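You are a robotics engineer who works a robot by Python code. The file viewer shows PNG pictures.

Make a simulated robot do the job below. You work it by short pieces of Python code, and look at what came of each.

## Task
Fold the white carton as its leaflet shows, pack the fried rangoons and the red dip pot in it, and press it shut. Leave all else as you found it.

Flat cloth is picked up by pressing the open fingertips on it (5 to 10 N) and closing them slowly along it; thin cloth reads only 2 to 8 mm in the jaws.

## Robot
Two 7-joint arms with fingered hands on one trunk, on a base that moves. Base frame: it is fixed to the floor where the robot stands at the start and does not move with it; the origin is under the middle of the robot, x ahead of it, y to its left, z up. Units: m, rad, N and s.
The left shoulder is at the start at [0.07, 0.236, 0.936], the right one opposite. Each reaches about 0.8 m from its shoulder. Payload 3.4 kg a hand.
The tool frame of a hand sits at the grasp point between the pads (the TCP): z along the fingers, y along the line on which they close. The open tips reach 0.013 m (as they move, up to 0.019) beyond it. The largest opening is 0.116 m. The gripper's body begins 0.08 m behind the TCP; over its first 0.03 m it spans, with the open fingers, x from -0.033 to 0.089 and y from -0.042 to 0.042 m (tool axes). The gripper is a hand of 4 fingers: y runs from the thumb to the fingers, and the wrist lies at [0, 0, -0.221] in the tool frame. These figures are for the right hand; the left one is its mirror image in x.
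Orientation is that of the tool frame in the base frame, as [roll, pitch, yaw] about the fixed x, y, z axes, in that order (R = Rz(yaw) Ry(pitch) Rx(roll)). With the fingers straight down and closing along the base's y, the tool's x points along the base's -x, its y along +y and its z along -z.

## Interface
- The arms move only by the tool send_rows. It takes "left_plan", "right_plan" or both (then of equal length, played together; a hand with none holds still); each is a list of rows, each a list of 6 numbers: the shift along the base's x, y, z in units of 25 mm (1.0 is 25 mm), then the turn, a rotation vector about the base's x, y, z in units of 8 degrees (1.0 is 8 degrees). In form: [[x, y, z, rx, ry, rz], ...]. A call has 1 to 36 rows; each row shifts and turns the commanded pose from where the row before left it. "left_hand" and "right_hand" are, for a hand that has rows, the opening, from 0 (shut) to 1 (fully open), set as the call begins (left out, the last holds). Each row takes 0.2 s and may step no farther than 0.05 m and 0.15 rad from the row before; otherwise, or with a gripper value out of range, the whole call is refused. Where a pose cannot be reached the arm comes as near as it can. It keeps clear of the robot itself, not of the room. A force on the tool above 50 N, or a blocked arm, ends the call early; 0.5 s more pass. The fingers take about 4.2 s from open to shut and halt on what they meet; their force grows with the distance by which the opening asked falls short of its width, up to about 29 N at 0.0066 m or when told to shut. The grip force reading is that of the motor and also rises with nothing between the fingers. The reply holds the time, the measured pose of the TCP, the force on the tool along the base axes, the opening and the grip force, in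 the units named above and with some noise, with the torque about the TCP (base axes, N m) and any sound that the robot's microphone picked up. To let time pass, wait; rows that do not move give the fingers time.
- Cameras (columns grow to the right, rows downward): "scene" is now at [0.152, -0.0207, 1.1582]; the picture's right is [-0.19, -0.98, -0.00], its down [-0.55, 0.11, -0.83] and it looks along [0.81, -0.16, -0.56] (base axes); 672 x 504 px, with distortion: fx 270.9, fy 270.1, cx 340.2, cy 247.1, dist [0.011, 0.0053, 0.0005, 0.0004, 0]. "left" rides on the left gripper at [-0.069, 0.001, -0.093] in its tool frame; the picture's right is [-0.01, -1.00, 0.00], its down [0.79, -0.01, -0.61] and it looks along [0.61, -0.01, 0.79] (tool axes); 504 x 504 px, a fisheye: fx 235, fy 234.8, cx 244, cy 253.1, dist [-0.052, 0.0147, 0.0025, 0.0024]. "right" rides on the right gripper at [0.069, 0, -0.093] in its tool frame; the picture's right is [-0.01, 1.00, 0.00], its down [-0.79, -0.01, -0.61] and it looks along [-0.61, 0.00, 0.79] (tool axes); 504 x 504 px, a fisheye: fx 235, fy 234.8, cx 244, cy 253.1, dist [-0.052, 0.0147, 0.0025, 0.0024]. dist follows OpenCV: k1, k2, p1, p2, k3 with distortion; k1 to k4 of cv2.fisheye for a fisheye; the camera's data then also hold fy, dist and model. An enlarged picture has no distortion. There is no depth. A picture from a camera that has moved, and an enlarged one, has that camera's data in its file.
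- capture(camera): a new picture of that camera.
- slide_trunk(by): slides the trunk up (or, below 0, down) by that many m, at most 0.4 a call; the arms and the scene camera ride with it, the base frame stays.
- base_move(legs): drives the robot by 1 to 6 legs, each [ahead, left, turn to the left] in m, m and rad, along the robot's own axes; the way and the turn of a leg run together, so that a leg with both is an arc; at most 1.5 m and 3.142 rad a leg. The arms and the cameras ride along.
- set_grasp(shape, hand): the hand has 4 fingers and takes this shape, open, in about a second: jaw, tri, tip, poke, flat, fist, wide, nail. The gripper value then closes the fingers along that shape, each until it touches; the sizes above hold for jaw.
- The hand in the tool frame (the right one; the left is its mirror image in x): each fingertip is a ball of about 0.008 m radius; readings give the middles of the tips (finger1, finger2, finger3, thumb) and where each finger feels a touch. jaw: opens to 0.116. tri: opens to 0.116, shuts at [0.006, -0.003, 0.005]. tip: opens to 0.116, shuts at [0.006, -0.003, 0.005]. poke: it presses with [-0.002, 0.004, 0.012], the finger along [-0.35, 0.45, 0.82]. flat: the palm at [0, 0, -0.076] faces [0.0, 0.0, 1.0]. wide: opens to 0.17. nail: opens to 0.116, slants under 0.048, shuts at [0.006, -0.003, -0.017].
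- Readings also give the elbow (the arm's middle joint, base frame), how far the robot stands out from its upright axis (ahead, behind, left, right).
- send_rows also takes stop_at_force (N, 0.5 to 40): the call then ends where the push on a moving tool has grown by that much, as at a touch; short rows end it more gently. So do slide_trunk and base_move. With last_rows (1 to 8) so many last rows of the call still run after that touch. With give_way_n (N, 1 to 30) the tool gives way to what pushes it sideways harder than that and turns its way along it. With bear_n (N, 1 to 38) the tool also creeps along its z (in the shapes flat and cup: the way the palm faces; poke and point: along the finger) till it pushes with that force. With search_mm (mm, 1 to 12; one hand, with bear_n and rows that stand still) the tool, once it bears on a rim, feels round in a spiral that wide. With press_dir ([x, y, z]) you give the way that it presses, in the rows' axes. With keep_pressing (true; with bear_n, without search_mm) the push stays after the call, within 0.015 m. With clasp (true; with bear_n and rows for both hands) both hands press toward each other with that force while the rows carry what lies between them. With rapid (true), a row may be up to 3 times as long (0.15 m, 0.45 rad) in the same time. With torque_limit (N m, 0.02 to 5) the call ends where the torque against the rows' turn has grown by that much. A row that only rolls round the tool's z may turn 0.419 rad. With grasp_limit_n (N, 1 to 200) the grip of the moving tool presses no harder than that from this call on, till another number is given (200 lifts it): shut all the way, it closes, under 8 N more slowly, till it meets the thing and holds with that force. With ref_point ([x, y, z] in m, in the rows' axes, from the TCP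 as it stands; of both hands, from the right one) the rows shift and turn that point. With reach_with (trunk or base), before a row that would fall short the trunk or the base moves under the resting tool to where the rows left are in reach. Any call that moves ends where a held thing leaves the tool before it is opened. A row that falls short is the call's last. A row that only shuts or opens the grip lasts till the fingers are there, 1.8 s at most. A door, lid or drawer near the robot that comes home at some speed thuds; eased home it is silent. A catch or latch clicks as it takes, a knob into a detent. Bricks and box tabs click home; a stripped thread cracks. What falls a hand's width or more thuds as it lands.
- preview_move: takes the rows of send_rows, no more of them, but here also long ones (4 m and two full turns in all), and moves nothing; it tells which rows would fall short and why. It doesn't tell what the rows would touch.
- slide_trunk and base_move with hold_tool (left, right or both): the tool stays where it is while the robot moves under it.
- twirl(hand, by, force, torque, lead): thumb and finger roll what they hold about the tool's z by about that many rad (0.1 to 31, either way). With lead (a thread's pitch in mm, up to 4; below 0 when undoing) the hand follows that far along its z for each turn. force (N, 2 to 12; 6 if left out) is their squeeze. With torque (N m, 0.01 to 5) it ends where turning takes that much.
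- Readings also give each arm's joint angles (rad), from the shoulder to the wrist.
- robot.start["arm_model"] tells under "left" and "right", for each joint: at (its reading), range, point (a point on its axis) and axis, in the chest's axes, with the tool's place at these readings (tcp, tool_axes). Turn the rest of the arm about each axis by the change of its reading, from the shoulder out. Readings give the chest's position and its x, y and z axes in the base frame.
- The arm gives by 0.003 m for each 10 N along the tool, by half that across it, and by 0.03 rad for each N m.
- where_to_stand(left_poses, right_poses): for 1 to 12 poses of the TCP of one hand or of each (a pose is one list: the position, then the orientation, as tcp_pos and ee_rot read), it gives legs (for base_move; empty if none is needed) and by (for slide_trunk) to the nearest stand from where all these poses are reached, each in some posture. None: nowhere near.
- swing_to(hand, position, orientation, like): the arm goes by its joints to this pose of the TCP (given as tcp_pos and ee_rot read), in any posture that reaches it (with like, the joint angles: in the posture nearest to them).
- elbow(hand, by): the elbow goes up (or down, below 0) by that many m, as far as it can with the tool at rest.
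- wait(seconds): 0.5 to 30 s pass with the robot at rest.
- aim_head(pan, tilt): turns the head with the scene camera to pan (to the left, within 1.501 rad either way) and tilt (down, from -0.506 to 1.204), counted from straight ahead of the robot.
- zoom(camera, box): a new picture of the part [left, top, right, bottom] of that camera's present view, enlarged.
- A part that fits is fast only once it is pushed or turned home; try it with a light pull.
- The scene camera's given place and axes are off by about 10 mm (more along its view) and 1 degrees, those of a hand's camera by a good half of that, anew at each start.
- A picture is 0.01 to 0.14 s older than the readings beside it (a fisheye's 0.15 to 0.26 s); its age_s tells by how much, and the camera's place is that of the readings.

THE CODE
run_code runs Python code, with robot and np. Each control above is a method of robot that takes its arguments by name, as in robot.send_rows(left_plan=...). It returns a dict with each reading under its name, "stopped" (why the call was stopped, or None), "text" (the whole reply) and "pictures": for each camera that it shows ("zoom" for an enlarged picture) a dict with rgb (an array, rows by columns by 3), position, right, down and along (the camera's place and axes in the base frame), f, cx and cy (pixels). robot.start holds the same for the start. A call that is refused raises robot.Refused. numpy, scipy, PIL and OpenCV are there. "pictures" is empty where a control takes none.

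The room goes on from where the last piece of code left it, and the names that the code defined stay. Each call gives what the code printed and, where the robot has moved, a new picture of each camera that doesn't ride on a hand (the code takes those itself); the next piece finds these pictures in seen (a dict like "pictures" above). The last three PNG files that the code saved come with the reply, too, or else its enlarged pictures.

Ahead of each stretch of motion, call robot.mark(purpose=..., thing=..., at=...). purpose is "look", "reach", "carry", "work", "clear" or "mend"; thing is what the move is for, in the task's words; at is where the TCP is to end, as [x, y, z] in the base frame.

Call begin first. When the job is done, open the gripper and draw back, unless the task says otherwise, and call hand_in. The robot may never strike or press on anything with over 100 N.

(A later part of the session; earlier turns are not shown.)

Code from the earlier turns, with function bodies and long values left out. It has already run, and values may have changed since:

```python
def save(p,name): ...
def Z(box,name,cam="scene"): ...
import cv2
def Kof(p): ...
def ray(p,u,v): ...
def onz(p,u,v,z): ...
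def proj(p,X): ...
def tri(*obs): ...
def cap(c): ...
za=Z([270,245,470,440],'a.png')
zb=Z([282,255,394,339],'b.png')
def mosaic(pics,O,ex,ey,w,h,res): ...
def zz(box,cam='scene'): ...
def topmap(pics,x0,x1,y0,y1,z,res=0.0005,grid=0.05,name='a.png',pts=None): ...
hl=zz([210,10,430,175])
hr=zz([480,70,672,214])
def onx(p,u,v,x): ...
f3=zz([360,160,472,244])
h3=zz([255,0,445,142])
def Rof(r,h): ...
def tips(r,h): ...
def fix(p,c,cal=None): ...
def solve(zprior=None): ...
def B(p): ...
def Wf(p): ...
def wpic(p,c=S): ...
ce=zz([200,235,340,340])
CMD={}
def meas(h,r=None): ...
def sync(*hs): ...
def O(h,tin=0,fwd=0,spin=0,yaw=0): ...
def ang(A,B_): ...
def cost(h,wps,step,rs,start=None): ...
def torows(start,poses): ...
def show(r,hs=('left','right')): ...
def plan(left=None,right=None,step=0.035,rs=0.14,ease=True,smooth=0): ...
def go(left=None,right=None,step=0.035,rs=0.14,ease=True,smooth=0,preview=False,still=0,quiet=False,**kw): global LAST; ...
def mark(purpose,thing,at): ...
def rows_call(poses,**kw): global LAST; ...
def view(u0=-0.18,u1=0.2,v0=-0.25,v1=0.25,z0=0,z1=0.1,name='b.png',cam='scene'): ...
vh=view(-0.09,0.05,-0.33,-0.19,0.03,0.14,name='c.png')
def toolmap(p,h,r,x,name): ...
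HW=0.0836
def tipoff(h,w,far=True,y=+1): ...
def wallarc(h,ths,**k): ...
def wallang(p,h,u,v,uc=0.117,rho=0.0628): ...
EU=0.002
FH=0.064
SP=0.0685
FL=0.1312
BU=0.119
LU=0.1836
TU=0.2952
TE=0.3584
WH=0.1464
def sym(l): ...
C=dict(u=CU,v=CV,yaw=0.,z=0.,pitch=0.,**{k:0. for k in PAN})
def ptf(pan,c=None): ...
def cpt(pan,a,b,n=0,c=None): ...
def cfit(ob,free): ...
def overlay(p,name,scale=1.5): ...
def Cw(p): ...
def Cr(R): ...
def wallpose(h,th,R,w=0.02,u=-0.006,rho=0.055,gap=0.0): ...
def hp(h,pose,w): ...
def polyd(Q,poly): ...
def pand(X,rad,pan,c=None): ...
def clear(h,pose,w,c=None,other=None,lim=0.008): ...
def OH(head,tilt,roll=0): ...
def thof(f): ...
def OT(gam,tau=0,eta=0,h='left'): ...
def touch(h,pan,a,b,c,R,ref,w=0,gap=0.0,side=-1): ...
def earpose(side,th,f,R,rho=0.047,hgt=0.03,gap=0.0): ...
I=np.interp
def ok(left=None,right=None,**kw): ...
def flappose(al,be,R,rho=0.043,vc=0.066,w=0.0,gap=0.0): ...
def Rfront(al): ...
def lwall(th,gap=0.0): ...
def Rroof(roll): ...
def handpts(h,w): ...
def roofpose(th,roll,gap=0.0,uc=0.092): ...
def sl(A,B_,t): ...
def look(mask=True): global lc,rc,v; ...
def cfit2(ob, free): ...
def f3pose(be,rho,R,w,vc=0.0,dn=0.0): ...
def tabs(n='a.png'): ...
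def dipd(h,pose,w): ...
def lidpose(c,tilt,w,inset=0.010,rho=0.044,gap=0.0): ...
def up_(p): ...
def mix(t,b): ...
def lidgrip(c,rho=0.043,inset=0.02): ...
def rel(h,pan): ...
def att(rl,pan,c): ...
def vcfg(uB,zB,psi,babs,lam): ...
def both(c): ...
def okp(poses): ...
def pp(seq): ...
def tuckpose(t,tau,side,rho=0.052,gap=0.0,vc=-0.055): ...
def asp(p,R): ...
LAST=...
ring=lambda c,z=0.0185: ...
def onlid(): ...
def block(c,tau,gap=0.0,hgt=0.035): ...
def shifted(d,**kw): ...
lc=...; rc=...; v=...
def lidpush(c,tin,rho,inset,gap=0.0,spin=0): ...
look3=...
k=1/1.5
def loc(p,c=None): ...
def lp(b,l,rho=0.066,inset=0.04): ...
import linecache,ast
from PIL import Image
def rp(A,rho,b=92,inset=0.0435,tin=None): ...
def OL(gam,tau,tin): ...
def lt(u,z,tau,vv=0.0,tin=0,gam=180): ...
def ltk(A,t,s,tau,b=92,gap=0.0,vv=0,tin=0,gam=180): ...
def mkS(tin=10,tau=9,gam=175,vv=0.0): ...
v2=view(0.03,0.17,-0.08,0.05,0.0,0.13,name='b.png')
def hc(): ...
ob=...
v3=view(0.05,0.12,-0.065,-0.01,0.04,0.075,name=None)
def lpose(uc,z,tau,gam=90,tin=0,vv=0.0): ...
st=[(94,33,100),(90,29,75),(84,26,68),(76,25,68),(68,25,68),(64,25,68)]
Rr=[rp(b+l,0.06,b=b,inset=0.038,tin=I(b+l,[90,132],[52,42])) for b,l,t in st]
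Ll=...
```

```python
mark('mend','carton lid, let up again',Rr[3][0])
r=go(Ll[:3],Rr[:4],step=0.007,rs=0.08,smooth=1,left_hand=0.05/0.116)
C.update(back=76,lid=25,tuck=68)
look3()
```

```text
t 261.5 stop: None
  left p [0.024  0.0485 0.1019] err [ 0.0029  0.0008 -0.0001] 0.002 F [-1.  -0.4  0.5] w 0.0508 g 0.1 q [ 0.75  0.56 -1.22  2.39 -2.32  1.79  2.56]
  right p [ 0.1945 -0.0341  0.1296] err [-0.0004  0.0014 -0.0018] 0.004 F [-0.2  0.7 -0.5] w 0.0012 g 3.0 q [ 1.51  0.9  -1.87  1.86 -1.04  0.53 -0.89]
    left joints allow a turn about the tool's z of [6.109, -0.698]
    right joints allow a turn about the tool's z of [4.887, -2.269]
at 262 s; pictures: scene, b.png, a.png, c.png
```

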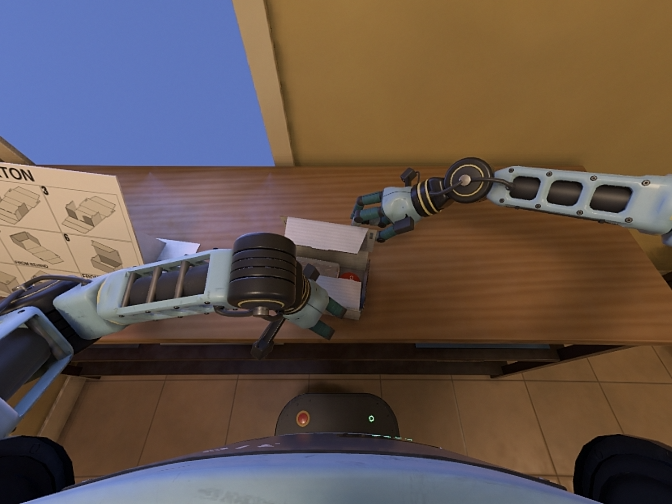

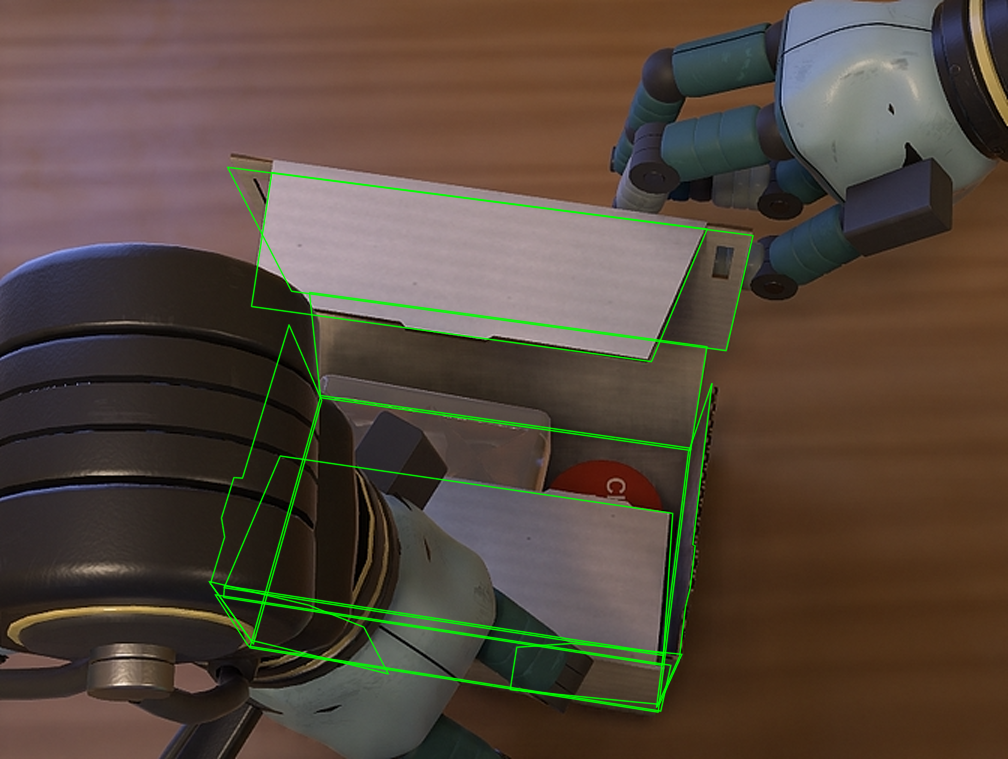

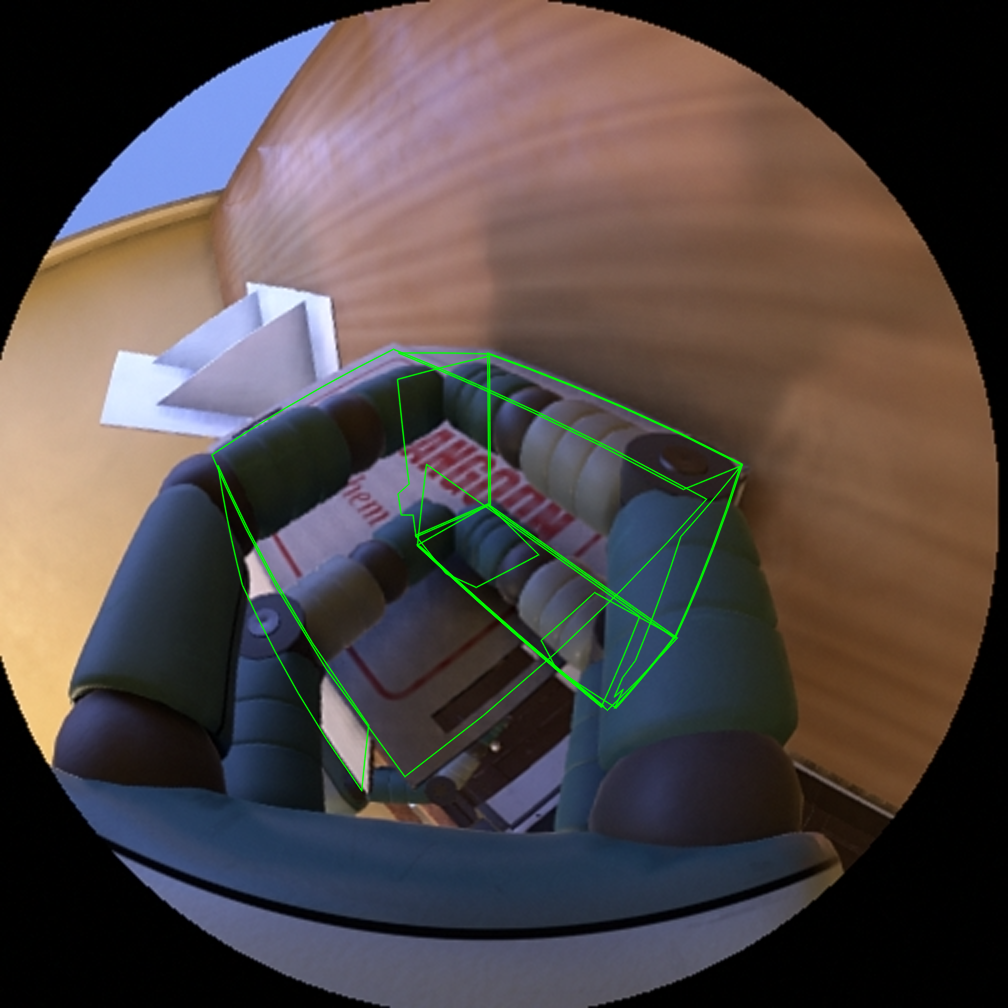

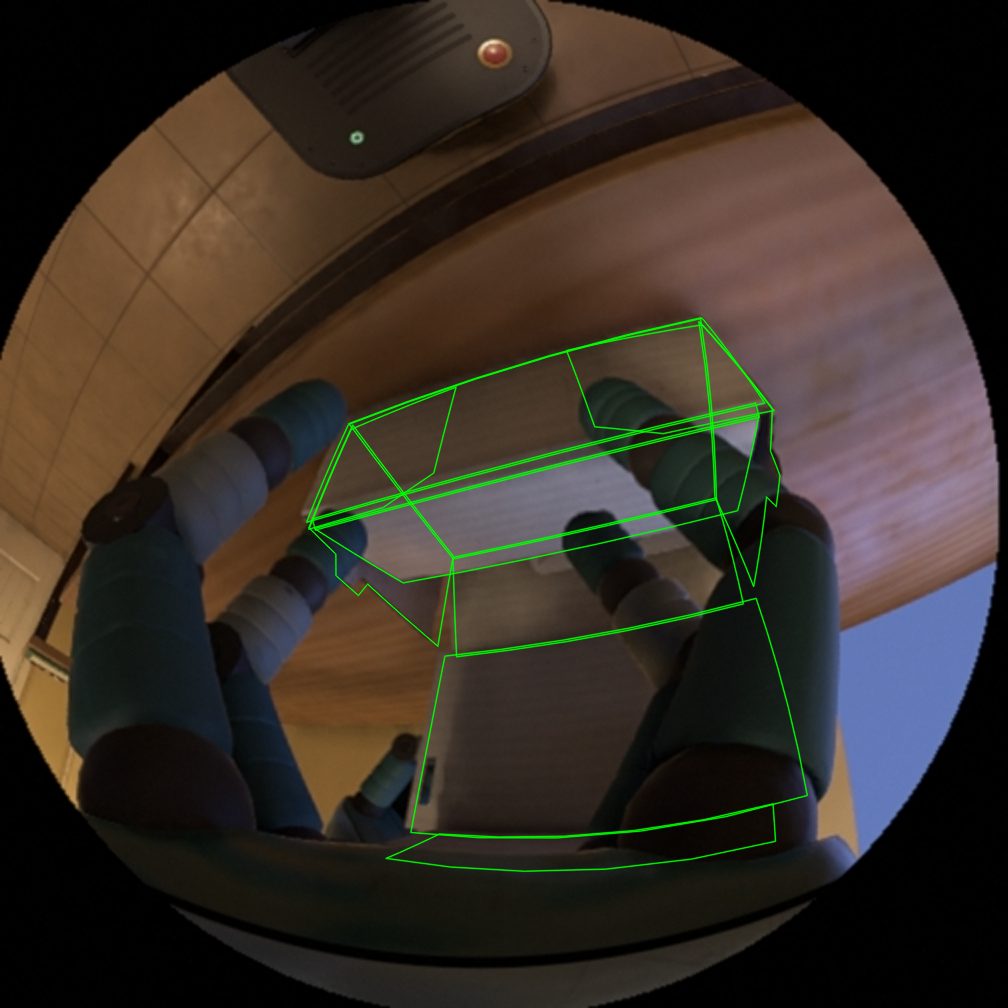

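```python
def gam(p,name,g=0.65,s=1.5): Image.fromarray(cv2.resize((255*(np.asarray(p['rgb'])/255.)**g).astype('uint8'),None,fx=s,fy=s,interpolation=cv2.INTER_CUBIC)).save(name)
v3=view(0.09,0.19,-0.05,0.11,0.02,0.06,name=None); gam(v3,'a.png')
zl_=wpic(zz([230,215,370,355],'left'),'left'); gam(zl_,'b.png',0.55,2)
zl2=wpic(zz([140,195,290,345],'left'),'left'); gam(zl2,'c.png',0.55,2)
```

```text
at 262 s; pictures: a.png, b.png, c.png
```

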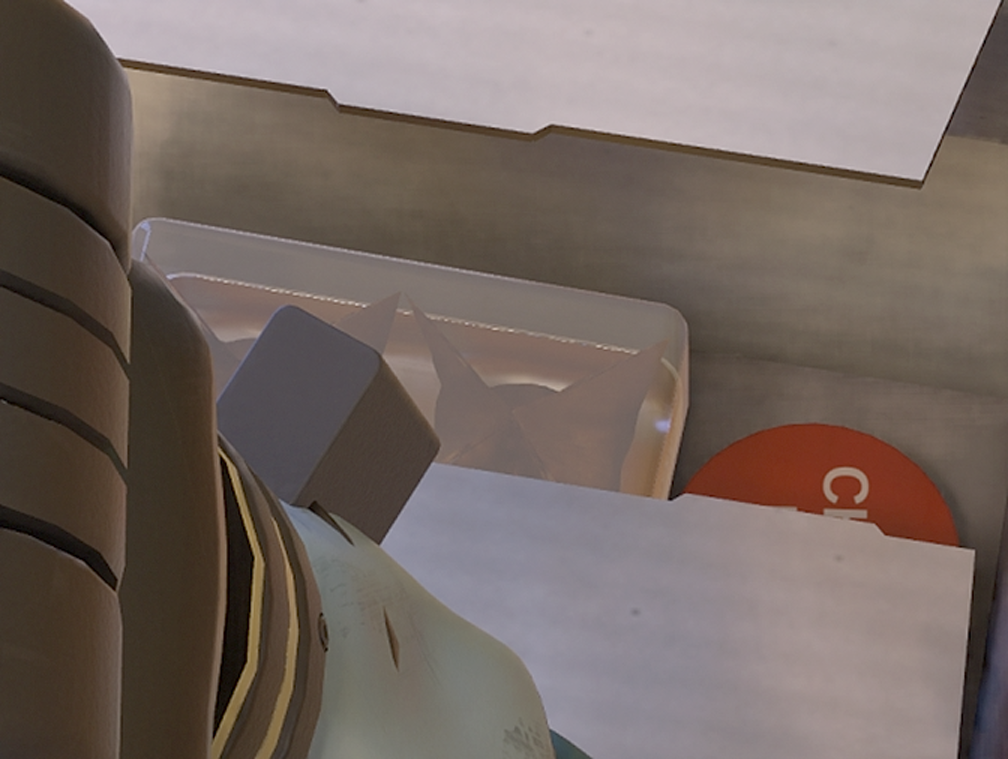

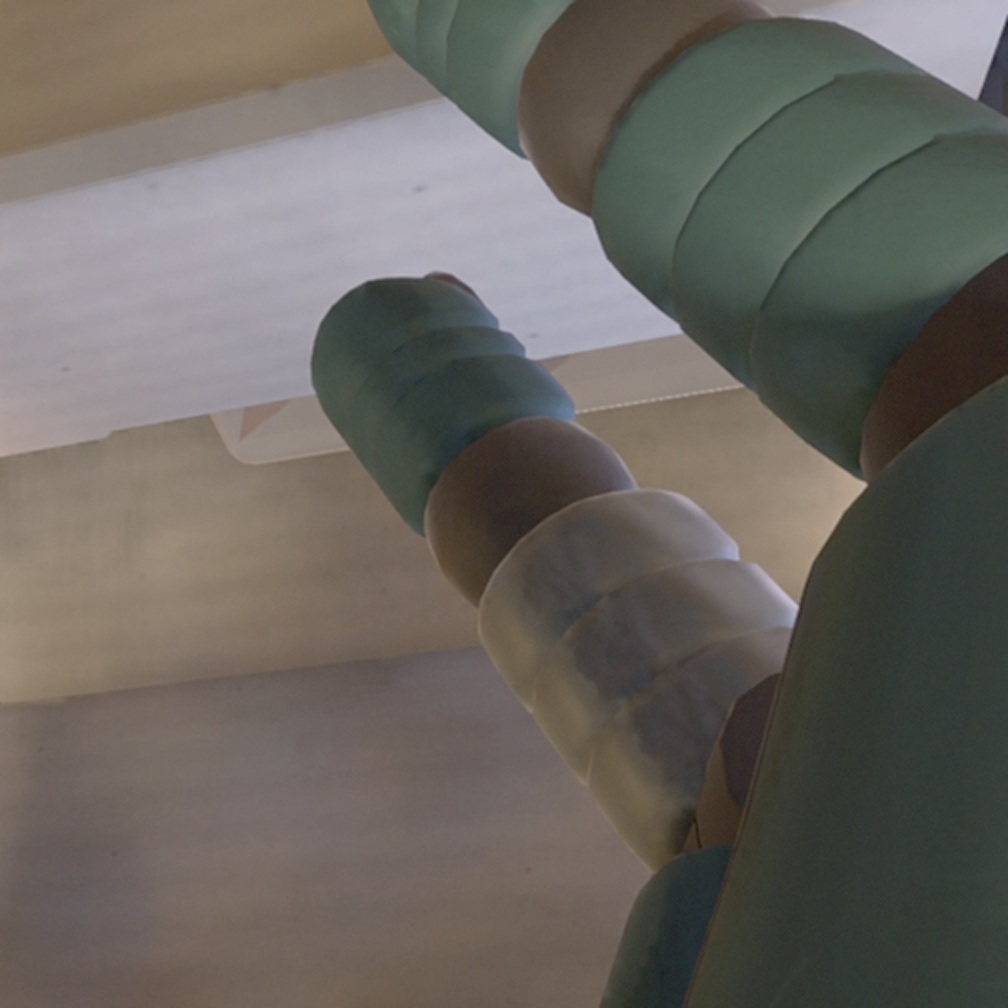

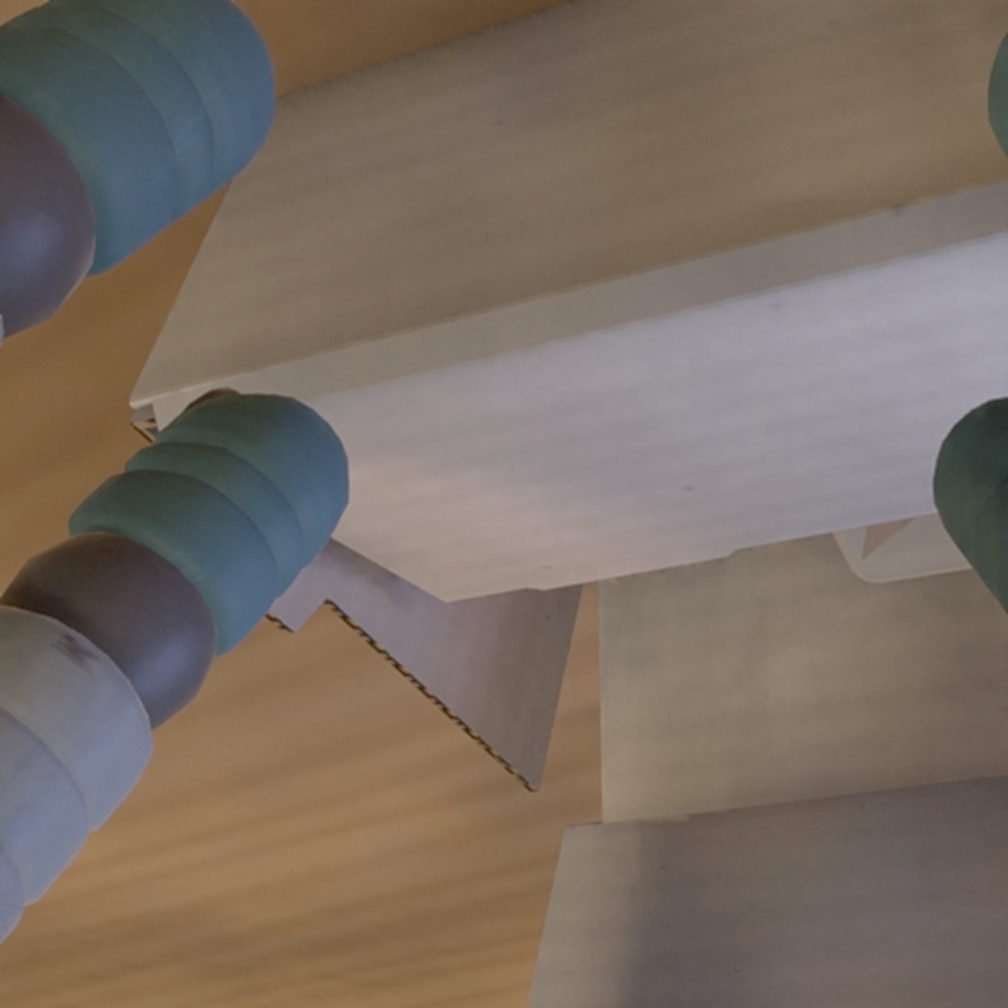

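```python
ob=[(v,'flap',-FL,-.0785,668*k,514*k),(v,'front',0,-.0846,658*k,712*k),(v,'lid',TU,-.0916,753*k,229*k),(v,'lid',TU,.0916,231*k,156*k),(v,'tuck',TE,-.064,648*k,357*k),(v,'lid',LU,-.0916,727*k,350*k),(v,'wR',0.117,-WH,716*k,388*k),(v,'floor',BU,-HW,689*k,448*k),
(zl2,'front',-FH,-.0846,131/2,404/2),(zl2,'flap',-FL,-.0785,445/2,601/2),(zl2,'wR',0.117,-WH,537/2,790/2),(zl2,'lid',LU,-.0916,565/2,827/2),(lc,'front',0,.0846,699/2,319/2)]
cfit2(ob,['u','v','yaw','front','flap','wR','back','lid','tuck'])
print('pot far',loc(onz(v,603*k,460*k,0.0202)),'pack far',loc(onz(v3,165*k,219*k,0.0365)),loc(onz(v3,660*k,303*k,0.0365)))
print(clear('right',meas('right'),0)); onlid()
print('tuck tip',loc(cpt('tuck',TE,0)))
```

```text
{'u': 0.0522, 'v': 0.044, 'yaw': -9.9613, 'front': 86.1279, 'flap': 52.3771, 'wR': 84.3305, 'back': 77.5451, 'lid': 21.1829, 'tuck': 71.54} res [ 1.2  2.8 -1.6  3.   0.4  0.1 -0.9 -0.3  0.7  0.1 -0.6  3.   0.7  0.1  0.6  2.8 -0.2  0.5  1.1  0.9  0.7  6.   1.   6.3  2.5 -1.6]
pot far [ 0.099  -0.0474  0.0202] pack far [0.1109 0.0711 0.0365] [ 0.1093 -0.0181  0.0365]
{'lid': (0.3, 56), 'tuck': (7.2, 80)}
tips on lid [[ 0.0513  0.0386 -0.048 ]
 [ 0.0568  0.0376 -0.0099]
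 [ 0.0666  0.0457 -0.0119]
 [ 0.0613  0.0472 -0.0487]]
tuck tip [ 0.0537 -0.      0.1851]
at 262 s; pictures: none, as the robot has not moved
```

```python
LOFF=np.array([-0.002,0,0.001])
def fpose(fr,be,rho,tau,w,gap=0.0,vc=0.0):
    c=dict(C,front=fr,spine=be/2,flap=be/2); R=OL(90,tau,0)
    return (cpt('flap',-SP-rho,vc,-0.009-gap,c)-R@[0,-(w/2+0.008),0.005],R),c
K=[(86,105,0.033,5,0.038,0.008),(85,112,0.033,4,0.038,0),(83,122,0.031,3,0.03,0),(82,133,0.033,2,0.028,0),(82,143,0.036,1,0.028,0)]
FP=[]
for a in K:
    P_,c=fpose(*a); c.update(back=66,lid=19); FP.append((P_[0]+LOFF,P_[1])); print(np.round(loc(P_[0]),4),'flap tip',np.round(loc(cpt('flap',-FL-0.002,0,0,c)),3)[[0,2]],clear('left',P_,a[4],c,lim=0.012))
La=[lpose(-0.02,0.099,8,130,4),lpose(-0.002,0.094,6,98,1),FP[0],FP[1]]
Ra_=[rp(b+l,0.058,b=b,inset=0.036,tin=52) for b,l in [(72,20),(65,19),(58,18)]]
if ok(La+FP[2:],Ra_,step=0.01):
    mark('mend','inner front flap of the carton',FP[-1][0])
    PP,n=plan(La,None,0.008,0.11,True,1); PR,_=plan(None,Ra_,0.007,0.1,True,0); PR=PR['right']; PR+= [PR[-1]]*(n-len(PR))
    r=rows_call({'left':PP['left'],'right':PR[:n]},left_hand=0.038/0.116)
    if not r['stopped']:
        r=go(FP[2:],step=0.004,ease=False,left_hand=0.028/0.116,stop_at_force=7)
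    C.update(front=82,spine=71,flap=71,back=60,lid=18)
    look3()
```

```text
[0.0072 0.     0.0808] flap tip [0.062 0.055] {'front': (7.7, 0), 'spine': (7.7, 0), 'flap': (7.9, 22)}
[0.0048 0.     0.0697] flap tip [0.06  0.049] {'eL': (11.0, 0), 'front': (6.8, 0), 'spine': (6.8, 0), 'flap': (-0.2, 66)}
[0.0045 0.     0.066 ] flap tip [0.054 0.04 ] {'eL': (7.6, 0), 'eR': (9.3, 44), 'front': (1.4, 0), 'spine': (1.9, 0), 'flap': (-0.2, 22)}
[0.005  0.     0.0594] flap tip [0.048 0.03 ] {'eL': (6.2, 0), 'eR': (7.8, 44), 'front': (-0.1, 0), 'spine': (2.2, 2), 'flap': (-0.3, 22)}
[0.0049 0.     0.0519] flap tip [0.041 0.021] {'eL': (6.0, 0), 'eR': (7.6, 44), 'front': (1.1, 0), 'spine': (5.1, 48), 'flap': (-0.4, 66)}
13 every row is in reach
t 264.9 stop: None
  left p [0.0562 0.044  0.0691] err [ 0.0013  0.0008 -0.0016] 0.001 F [0.2 0.9 2. ] w 0.0383 g 0.0 q [ 1.    0.48 -1.43  2.12 -2.14  1.7   1.38]
  right p [ 0.2483 -0.0504  0.1088] err [-0.0021  0.0003 -0.0007] 0.003 F [-0.  -0.2 -0.1] w 0.0005 g 3.2 q [ 1.34  0.82 -1.72  1.57 -0.87  0.63 -1.16]
    left_touch [None, None, None, [-0.0197, -0.0273, 0.0132]]
    left joints allow a turn about the tool's z of [4.538, -1.92]
    right joints allow a turn about the tool's z of [5.061, -1.92]
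t 266.4 stop: stopped in row 5 (left hand): the force on the tool changed by as much as was asked; the commanded pose now lies on the row's line, as far along as the tool got
  left p [0.0565 0.0442 0.0605] err [0.0015 0.0011 0.0076] 0.011 F [-0.   0.9  1.1] w 0.0234 g 2.6 q [ 0.99  0.48 -1.43  2.08 -2.12  1.69  1.35]
  right p [ 0.2484 -0.0505  0.1086] err [-0.002   0.0002 -0.0009] 0.003 F [ 0.2 -0.5  0.8] w 0.0012 g 3.4 q [ 1.34  0.82 -1.72  1.57 -0.87  0.63 -1.16]
    left_touch [None, [0.0188, 0.0098, 0.0029], [0.0187, -0.0114, 0.0074], [-0.0194, -0.012, 0.0095]]
    left joints allow a turn about the tool's z of [4.538, -1.92]
    stopped in row 5 (left hand) the force on the tool changed by as much as was asked; the commanded pose now lies on the row's line, as far along as the tool got
at 267 s; pictures: scene, b.png, a.png, c.png
```

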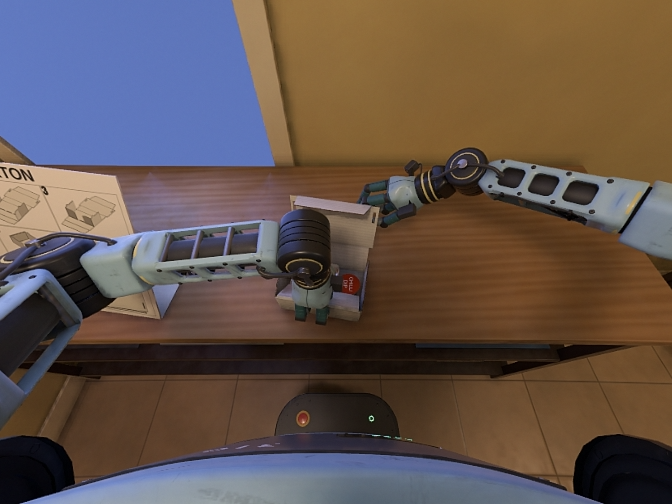

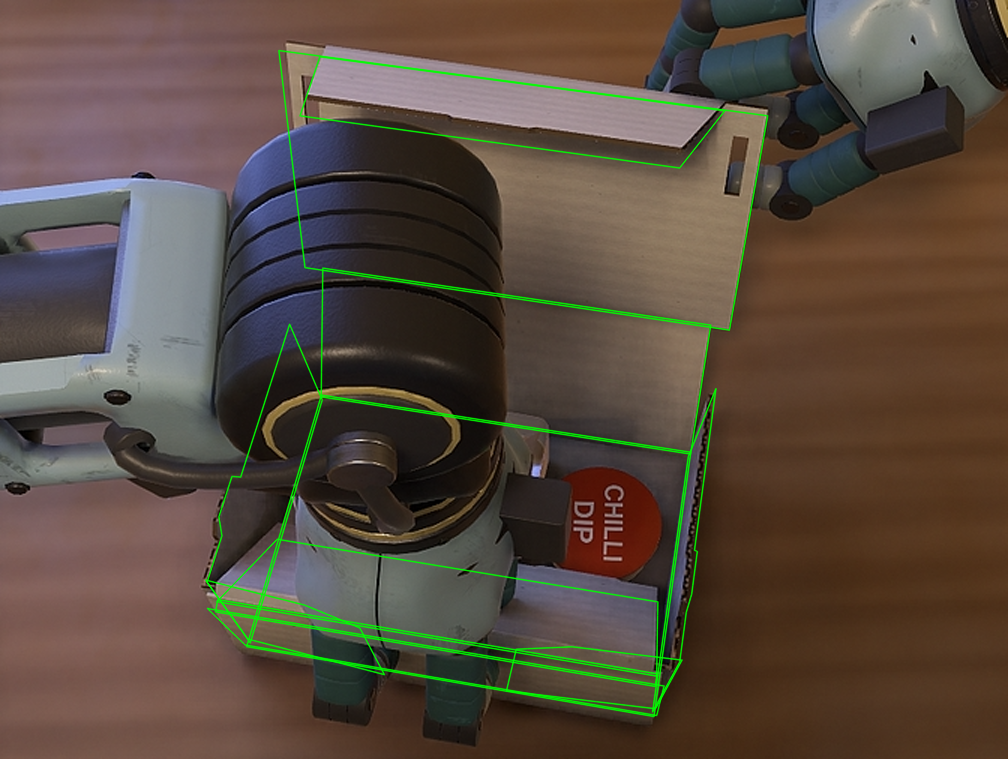

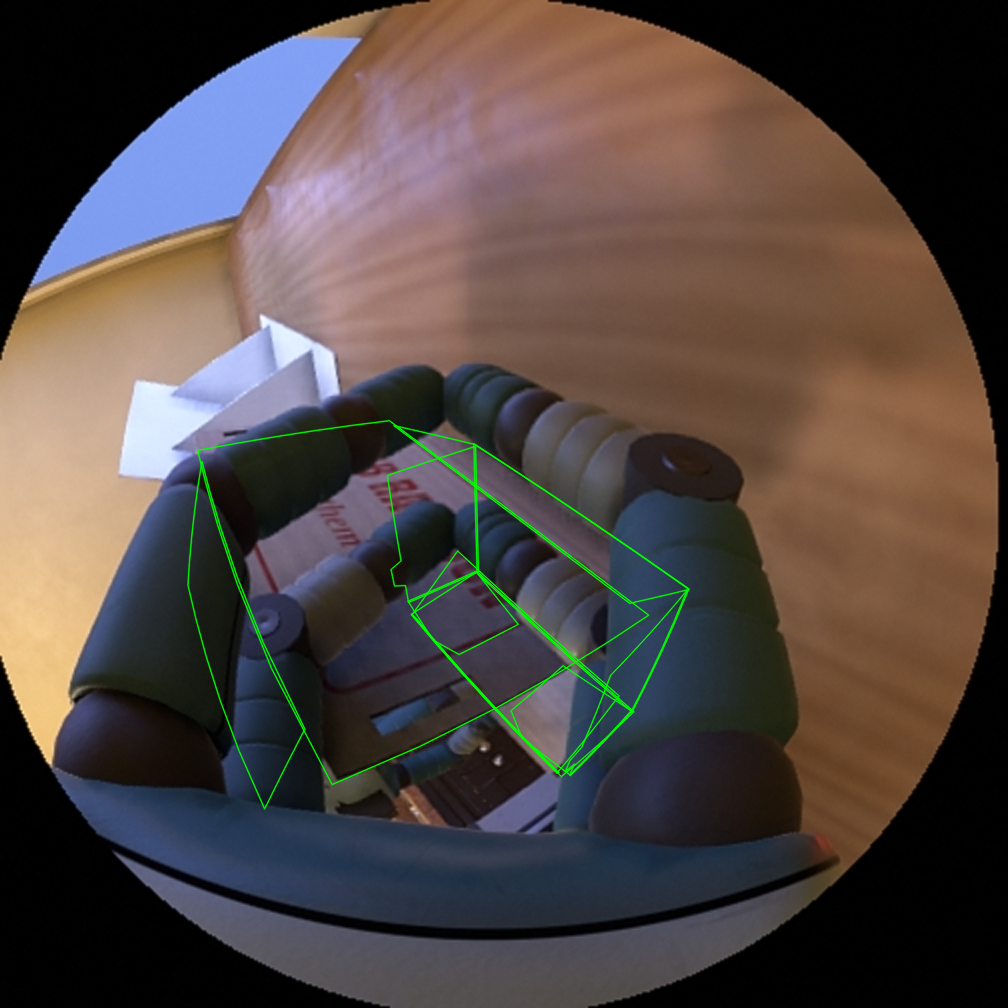

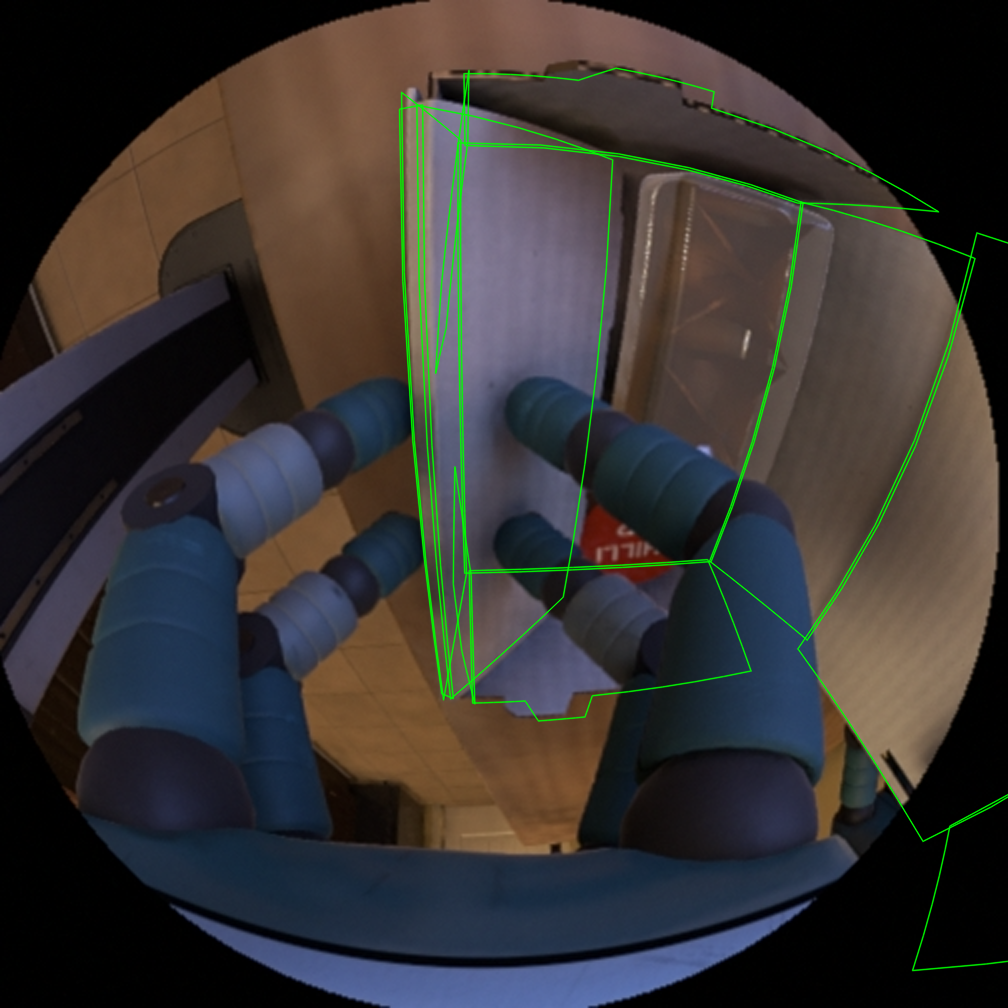

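```python
print(LAST['left_fingertips'])
zl_=wpic(zz([185,15,365,195],'left'),'left'); gam(zl_,'b.png',0.6,2)
zl2=wpic(zz([195,245,335,385],'left'),'left'); gam(zl2,'c.png',0.6,2)
v3=view(0.02,0.12,-0.06,0.14,0.0,0.07,name=None); gam(v3,'a.png',0.7)
```

```text
[[-0.0189, 0.0162, 0.0045], [0.0191, 0.016, 0.0026], [0.0182, -0.016, 0.0033], [-0.0181, -0.0172, 0.0037]]
at 267 s; pictures: b.png, c.png, a.png
```

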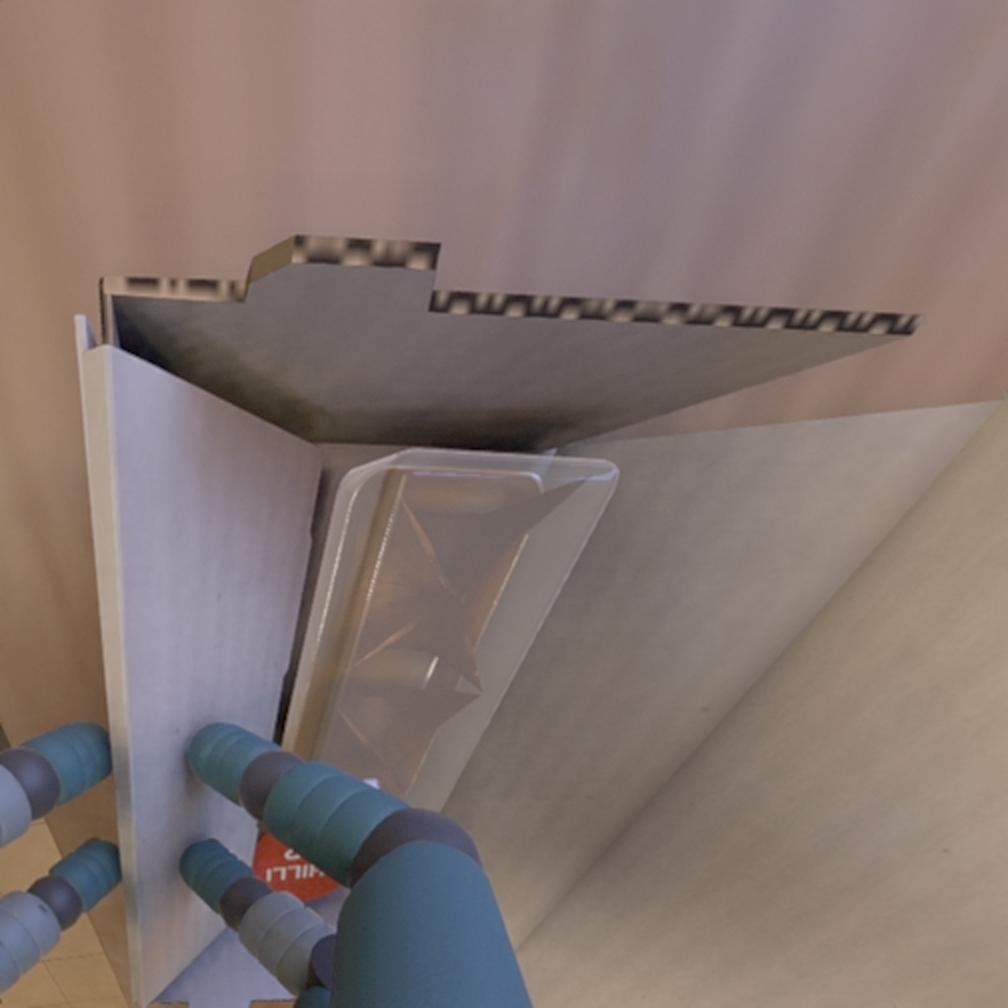

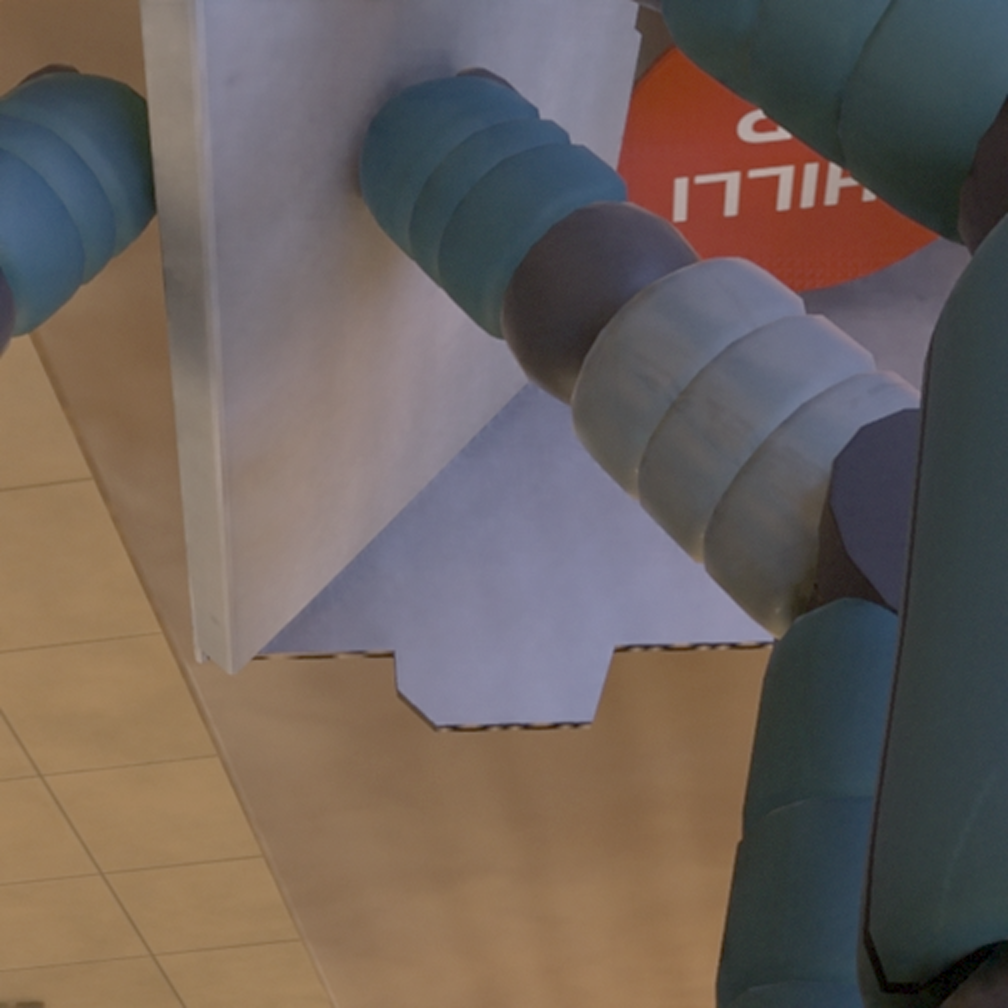

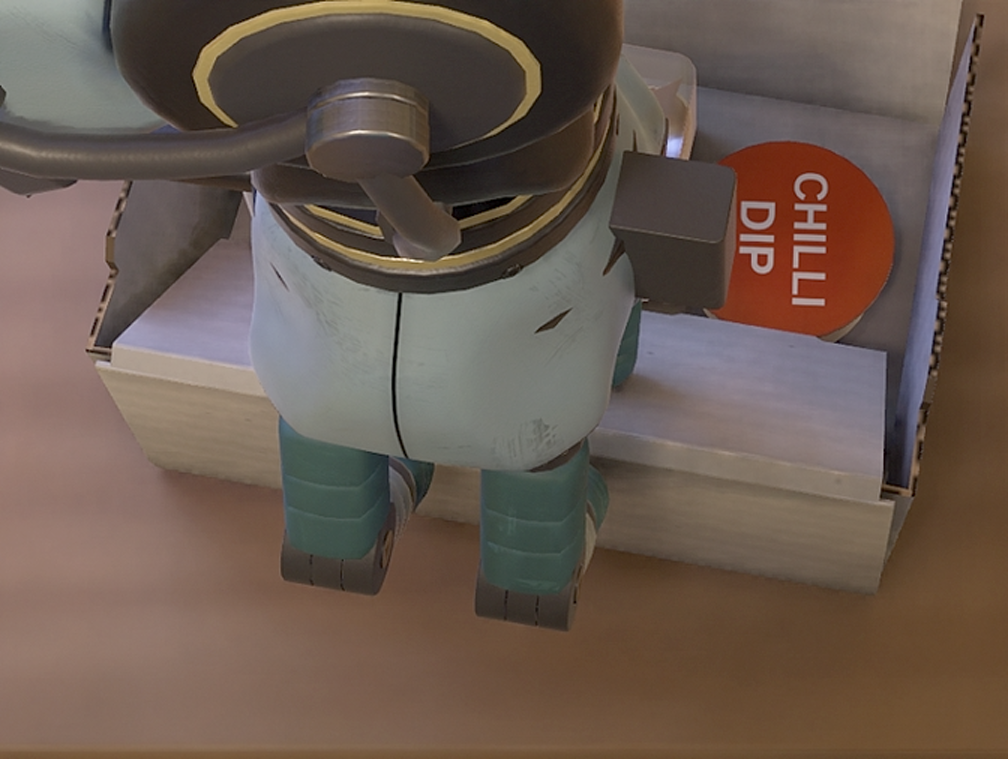

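```python
ob=[(v3,'flap',-FL,-.0785,886*k,352*k),(v3,'front',0,-.0846,879*k,592*k),(v3,'front',0,.0846,160*k,467*k),(v3,'front',-FH,-.0846,893*k,503*k),(v3,'front',-FH,.0846,95*k,362*k),(v3,'wR',0.117,-WH,980*k,16*k),(v3,'wR',EU,-WH,913*k,493*k),(v3,'wL',EU,WH,88*k,349*k),
(zl_,'wL',EU,WH,106/2,287/2),(zl_,'wL',0.117,WH,916/2,324/2),(zl_,'front',-FH,.0846,81/2,316/2),(zl_,'flap',-FL,.0785,323/2,446/2),(zl_,'floor',BU,HW,556/2,450/2),(zl2,'front',-FH,-.0846,198/2,661/2)]
cfit2(ob,['u','v','yaw','front','flap','wR','wL'])
cfit2([(v,'lid',TU,-.0916,768*k,110*k),(v,'lid',TU,.0916,287*k,42*k),(v,'tuck',TE,-.064,685*k,147*k),(v,'lid',LU,-.0916,729*k,331*k),(rc,'lid',TU,-.0916,337/2,777/2)],['back','lid','tuck'])
print('left tips',np.round([loc(x) for x in Wf(tips(LAST,'left'))],4))
RRc=Cr(O('right',spin=-90)); print(np.round(RRc,2), np.round(OL(90,0,0),2))
def cpose(h,uc,vc,z,tau=0,tin=0):
    Rf,t=ptf('floor'); s=1 if h=='left' else -1
    return t+Rf@[uc,s*vc,z-0.001],(OL(90,tau,tin) if h=='left' else Cr(O('right',spin=-90,fwd=tau,tin=tin)))
c=dict(C,front=86,spine=53,flap=53)
for h in ('left','right'):
    print(h,clear(h,cpose(h,0.007,0.084,0.072),0.036,c), clear(h,cpose(h,0.007,0.074,0.072),0.036,dict(c,wL=90,wR=90),other=(cpose('left' if h=='right' else 'right',0.007,0.074,0.072),0.036)))
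print(clear('right',meas('right'),0))
```

```text
{'u': 0.0486, 'v': 0.0452, 'yaw': -10.2185, 'front': 88.1202, 'flap': 67.5408, 'wR': 86.4105, 'wL': 86.8591} res [ 0.9  3.8 -0.3  3.5 -3.8  1.5  1.7  7.5  0.7  8.9 -0.4  0.5 -0.6  4.3  2.6  5.7  5.4  1.   6.7  1.5  2.4 -1.3  4.9  1.1  2.1 -2.4  8.7  1. ]
{'back': 58.4497, 'lid': 16.1163, 'tuck': 70.6741} res [-0.   0.2 -2.1  1.4 -1.9 -0.3 -0.3  1.2 -0.5 -2.5]
left tips [[-0.0083  0.0193  0.0555]
 [-0.0079 -0.0187  0.0574]
 [ 0.0241 -0.0177  0.0577]
 [ 0.0251  0.0186  0.0573]]
[[-0.18 -0.98  0.  ]
 [-0.98  0.18  0.  ]
 [ 0.    0.   -1.  ]] [[-0.18 -0.98  0.  ]
 [-0.98  0.18  0.  ]
 [ 0.    0.   -1.  ]]
left {'wL': (6.1, 24), 'front': (5.2, 44), 'spine': (5.2, 44), 'flap': (-2.8, 66)} {'wL': (0.0, 24), 'front': (5.2, 44), 'spine': (5.2, 44), 'flap': (-2.8, 66)}
right {'wR': (5.6, 24), 'front': (5.2, 44), 'spine': (5.2, 44), 'flap': (-2.8, 66)} {'wR': (0.0, 24), 'front': (5.2, 44), 'spine': (5.2, 44), 'flap': (-2.8, 66)}
{'lid': (-0.3, 83), 'tuck': (-0.1, 83)}
at 267 s; pictures: none, as the robot has not moved
```

```python
sync('left'); CMD['left']=(CMD['left'][0]+[-0.0013,-0.0008,0.0013],CMD['left'][1])
OFF={'left':np.array([-0.0013,-0.0008,0.0013]),'right':np.array([0.0015,-0.001,0.001])}
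def cp(h,*a,**kw):
    p,R=cpose(h,*a,**kw); return p+OFF[h],R
def rpose(uc,vc,z,**kw):
    Rf,t=ptf('floor'); return t+Rf@[uc,vc,z-0.001],Cr(O('right',**kw))
print(loc(CMD['right'][0]))
Lw=[cp('left',0.007,0.0,0.075,tau=1),cp('left',0.007,0.012,0.09),cp('left',0.007,0.075,0.093),cp('left',0.007,0.084,0.087),cp('left',0.007,0.084,0.074)]
Rw=[rpose(0.226,-0.063,0.105,tin=52),rpose(0.228,-0.125,0.105,tin=50,spin=-5),rpose(0.19,-0.155,0.105,tin=42,spin=-25),rpose(0.09,-0.145,0.1,tin=20,spin=-62),rpose(0.02,-0.1,0.096,tin=4,spin=-86),cp('right',0.007,0.084,0.089),cp('right',0.007,0.084,0.074)]
PR,n=plan(None,Rw,0.022,0.13,True,1); PR=PR['right']
PL,m=plan(Lw,None,0.012,0.13,True,1); PL=[CMD['left']]*(n-m)+PL['left']
c=dict(C,front=86,spine=53,flap=53)
for i,(a,b) in enumerate(zip(PL,PR)):
    w_=min(0.036,0.0055*(i+1)); print(i,clear('left',a,0.036,c,other=(b,w_)),'|',clear('right',b,w_,c,lim=0.015),clear('right',b,w_,dict(c,back=50),lim=0.005).get('lid'))
okp({'left':PL,'right':PR})
```

```text
[ 0.2156 -0.0586  0.1095]
0 {'eL': (7.8, 0), 'front': (5.6, 44), 'spine': (7.3, 45), 'flap': (-9.1, 67)} | {'lid': (8.9, 84), 'tuck': (10.0, 82)} (-10.9, 79)
1 {'eL': (7.8, 0), 'front': (5.6, 44), 'spine': (7.3, 45), 'flap': (-9.1, 67)} | {'lid': (14.1, 82)} (-8.9, 80)
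2 {'eL': (7.8, 0), 'front': (5.6, 44), 'spine': (7.3, 45), 'flap': (-9.1, 67)} | {} (1.2, 76)
3 {'eL': (7.8, 0), 'front': (5.6, 44), 'spine': (7.3, 45), 'flap': (-9.1, 67)} | {} None
4 {'eL': (7.8, 0), 'front': (5.6, 44), 'spine': (7.3, 45), 'flap': (-9.1, 67)} | {} None
5 {'eL': (7.8, 0), 'front': (5.6, 44), 'spine': (7.3, 45), 'flap': (-9.1, 67)} | {} None
6 {'eL': (7.8, 0), 'front': (5.6, 44), 'spine': (7.3, 45), 'flap': (-9.1, 67)} | {} None
7 {'front': (5.6, 44), 'spine': (5.6, 44), 'flap': (-5.7, 22)} | {} None
8 {'front': (7.5, 44), 'spine': (7.5, 44), 'flap': (2.6, 22)} | {} None
9 {} | {} None
10 {} | {} None
11 {} | {} None
12 {} | {} None
13 {} | {} None
14 {} | {} None
15 {'wL': (7.0, 22)} | {} None
16 {'wL': (6.4, 22)} | {'wR': (11.9, 66), 'spine': (13.1, 44), 'flap': (13.1, 44)} None
17 {'wL': (5.5, 22), 'flap': (6.5, 66)} | {'wR': (11.7, 22), 'eR': (12.4, 44), 'front': (9.4, 44), 'spine': (9.3, 44), 'flap': (9.3, 44)} None
18 {'wL': (5.3, 23), 'front': (7.1, 44), 'spine': (7.1, 44), 'flap': (0.2, 66)} | {'wR': (6.5, 23), 'eR': (8.7, 44), 'front': (4.4, 44), 'spine': (4.4, 44), 'flap': (0.5, 66)} None
every row is in reach
at 267 s; pictures: scene
```

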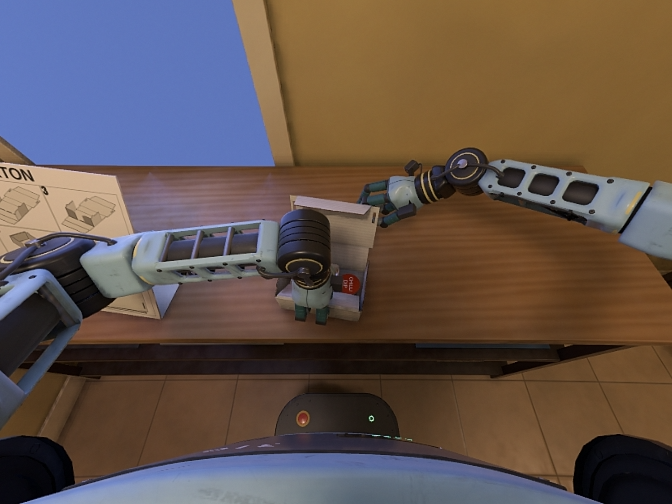

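```python
mark('mend','front corners of the carton',PR[-1][0])
r=rows_call({'right':PR[:5]})
if not r['stopped']: r=rows_call({'left':PL[5:],'right':PR[5:]},left_hand=0.036/0.116,right_hand=0.036/0.116)
C.update(front=86,spine=53,flap=53)
def look4(o=True):
    global v,lc,rc
    v=view(0.0,0.24,-0.10,0.18,0,0.12,name=None); rc=wpic(cap('right'),'right'); lc=wpic(cap('left'),'left')
    if o: overlay(v,'b.png'); overlay(rc,'a.png',2); overlay(lc,'c.png',2)
    else: gam(v,'b.png',0.8); gam(rc,'a.png',0.75,2); gam(lc,'c.png',0.65,2)
look4(False)
```

```text
t 268.1 stop: None
  left p [0.056  0.0446 0.0606] err [ 0.0008  0.0011 -0.0012] 0.008 F [ 0.4 -0.3  1.9] w 0.0233 g 0.8 q [ 0.99  0.48 -1.42  2.07 -2.11  1.69  1.35]
  right p [ 0.2341 -0.1242  0.1033] err [-0.002   0.0019 -0.0017] 0.005 F [-0.7 -0.2 -1.3] w 0.0012 g 3.1 q [ 1.38  1.   -1.75  1.64 -0.9   0.72 -1.  ]
    left_touch [None, None, None, [-0.0193, -0.0134, 0.0087]]
    right joints allow a turn about the tool's z of [4.538, -2.094]
t 272.2 stop: None
  left p [0.0712 0.1253 0.0757] err [ 0.0021 -0.0005  0.0004] 0.005 F [ 0.5  0.1 -0.9] w 0.0366 g 0.1 q [ 0.99  0.76 -1.33  2.19 -2.01  1.66  1.18]
  right p [ 0.0409 -0.0368  0.0767] err [-0.0012  0.0029  0.0017] 0.008 F [ 0.7  0.  -1. ] w 0.0344 g 0.0 q [ 1.78  0.4  -2.09  2.16 -1.65  1.1   1.9 ]
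    left joints allow a turn about the tool's z of [4.189, -2.094]
    right joints allow a turn about the tool's z of [1.047, -4.887]
at 272 s; pictures: scene, b.png, a.png, c.png
```

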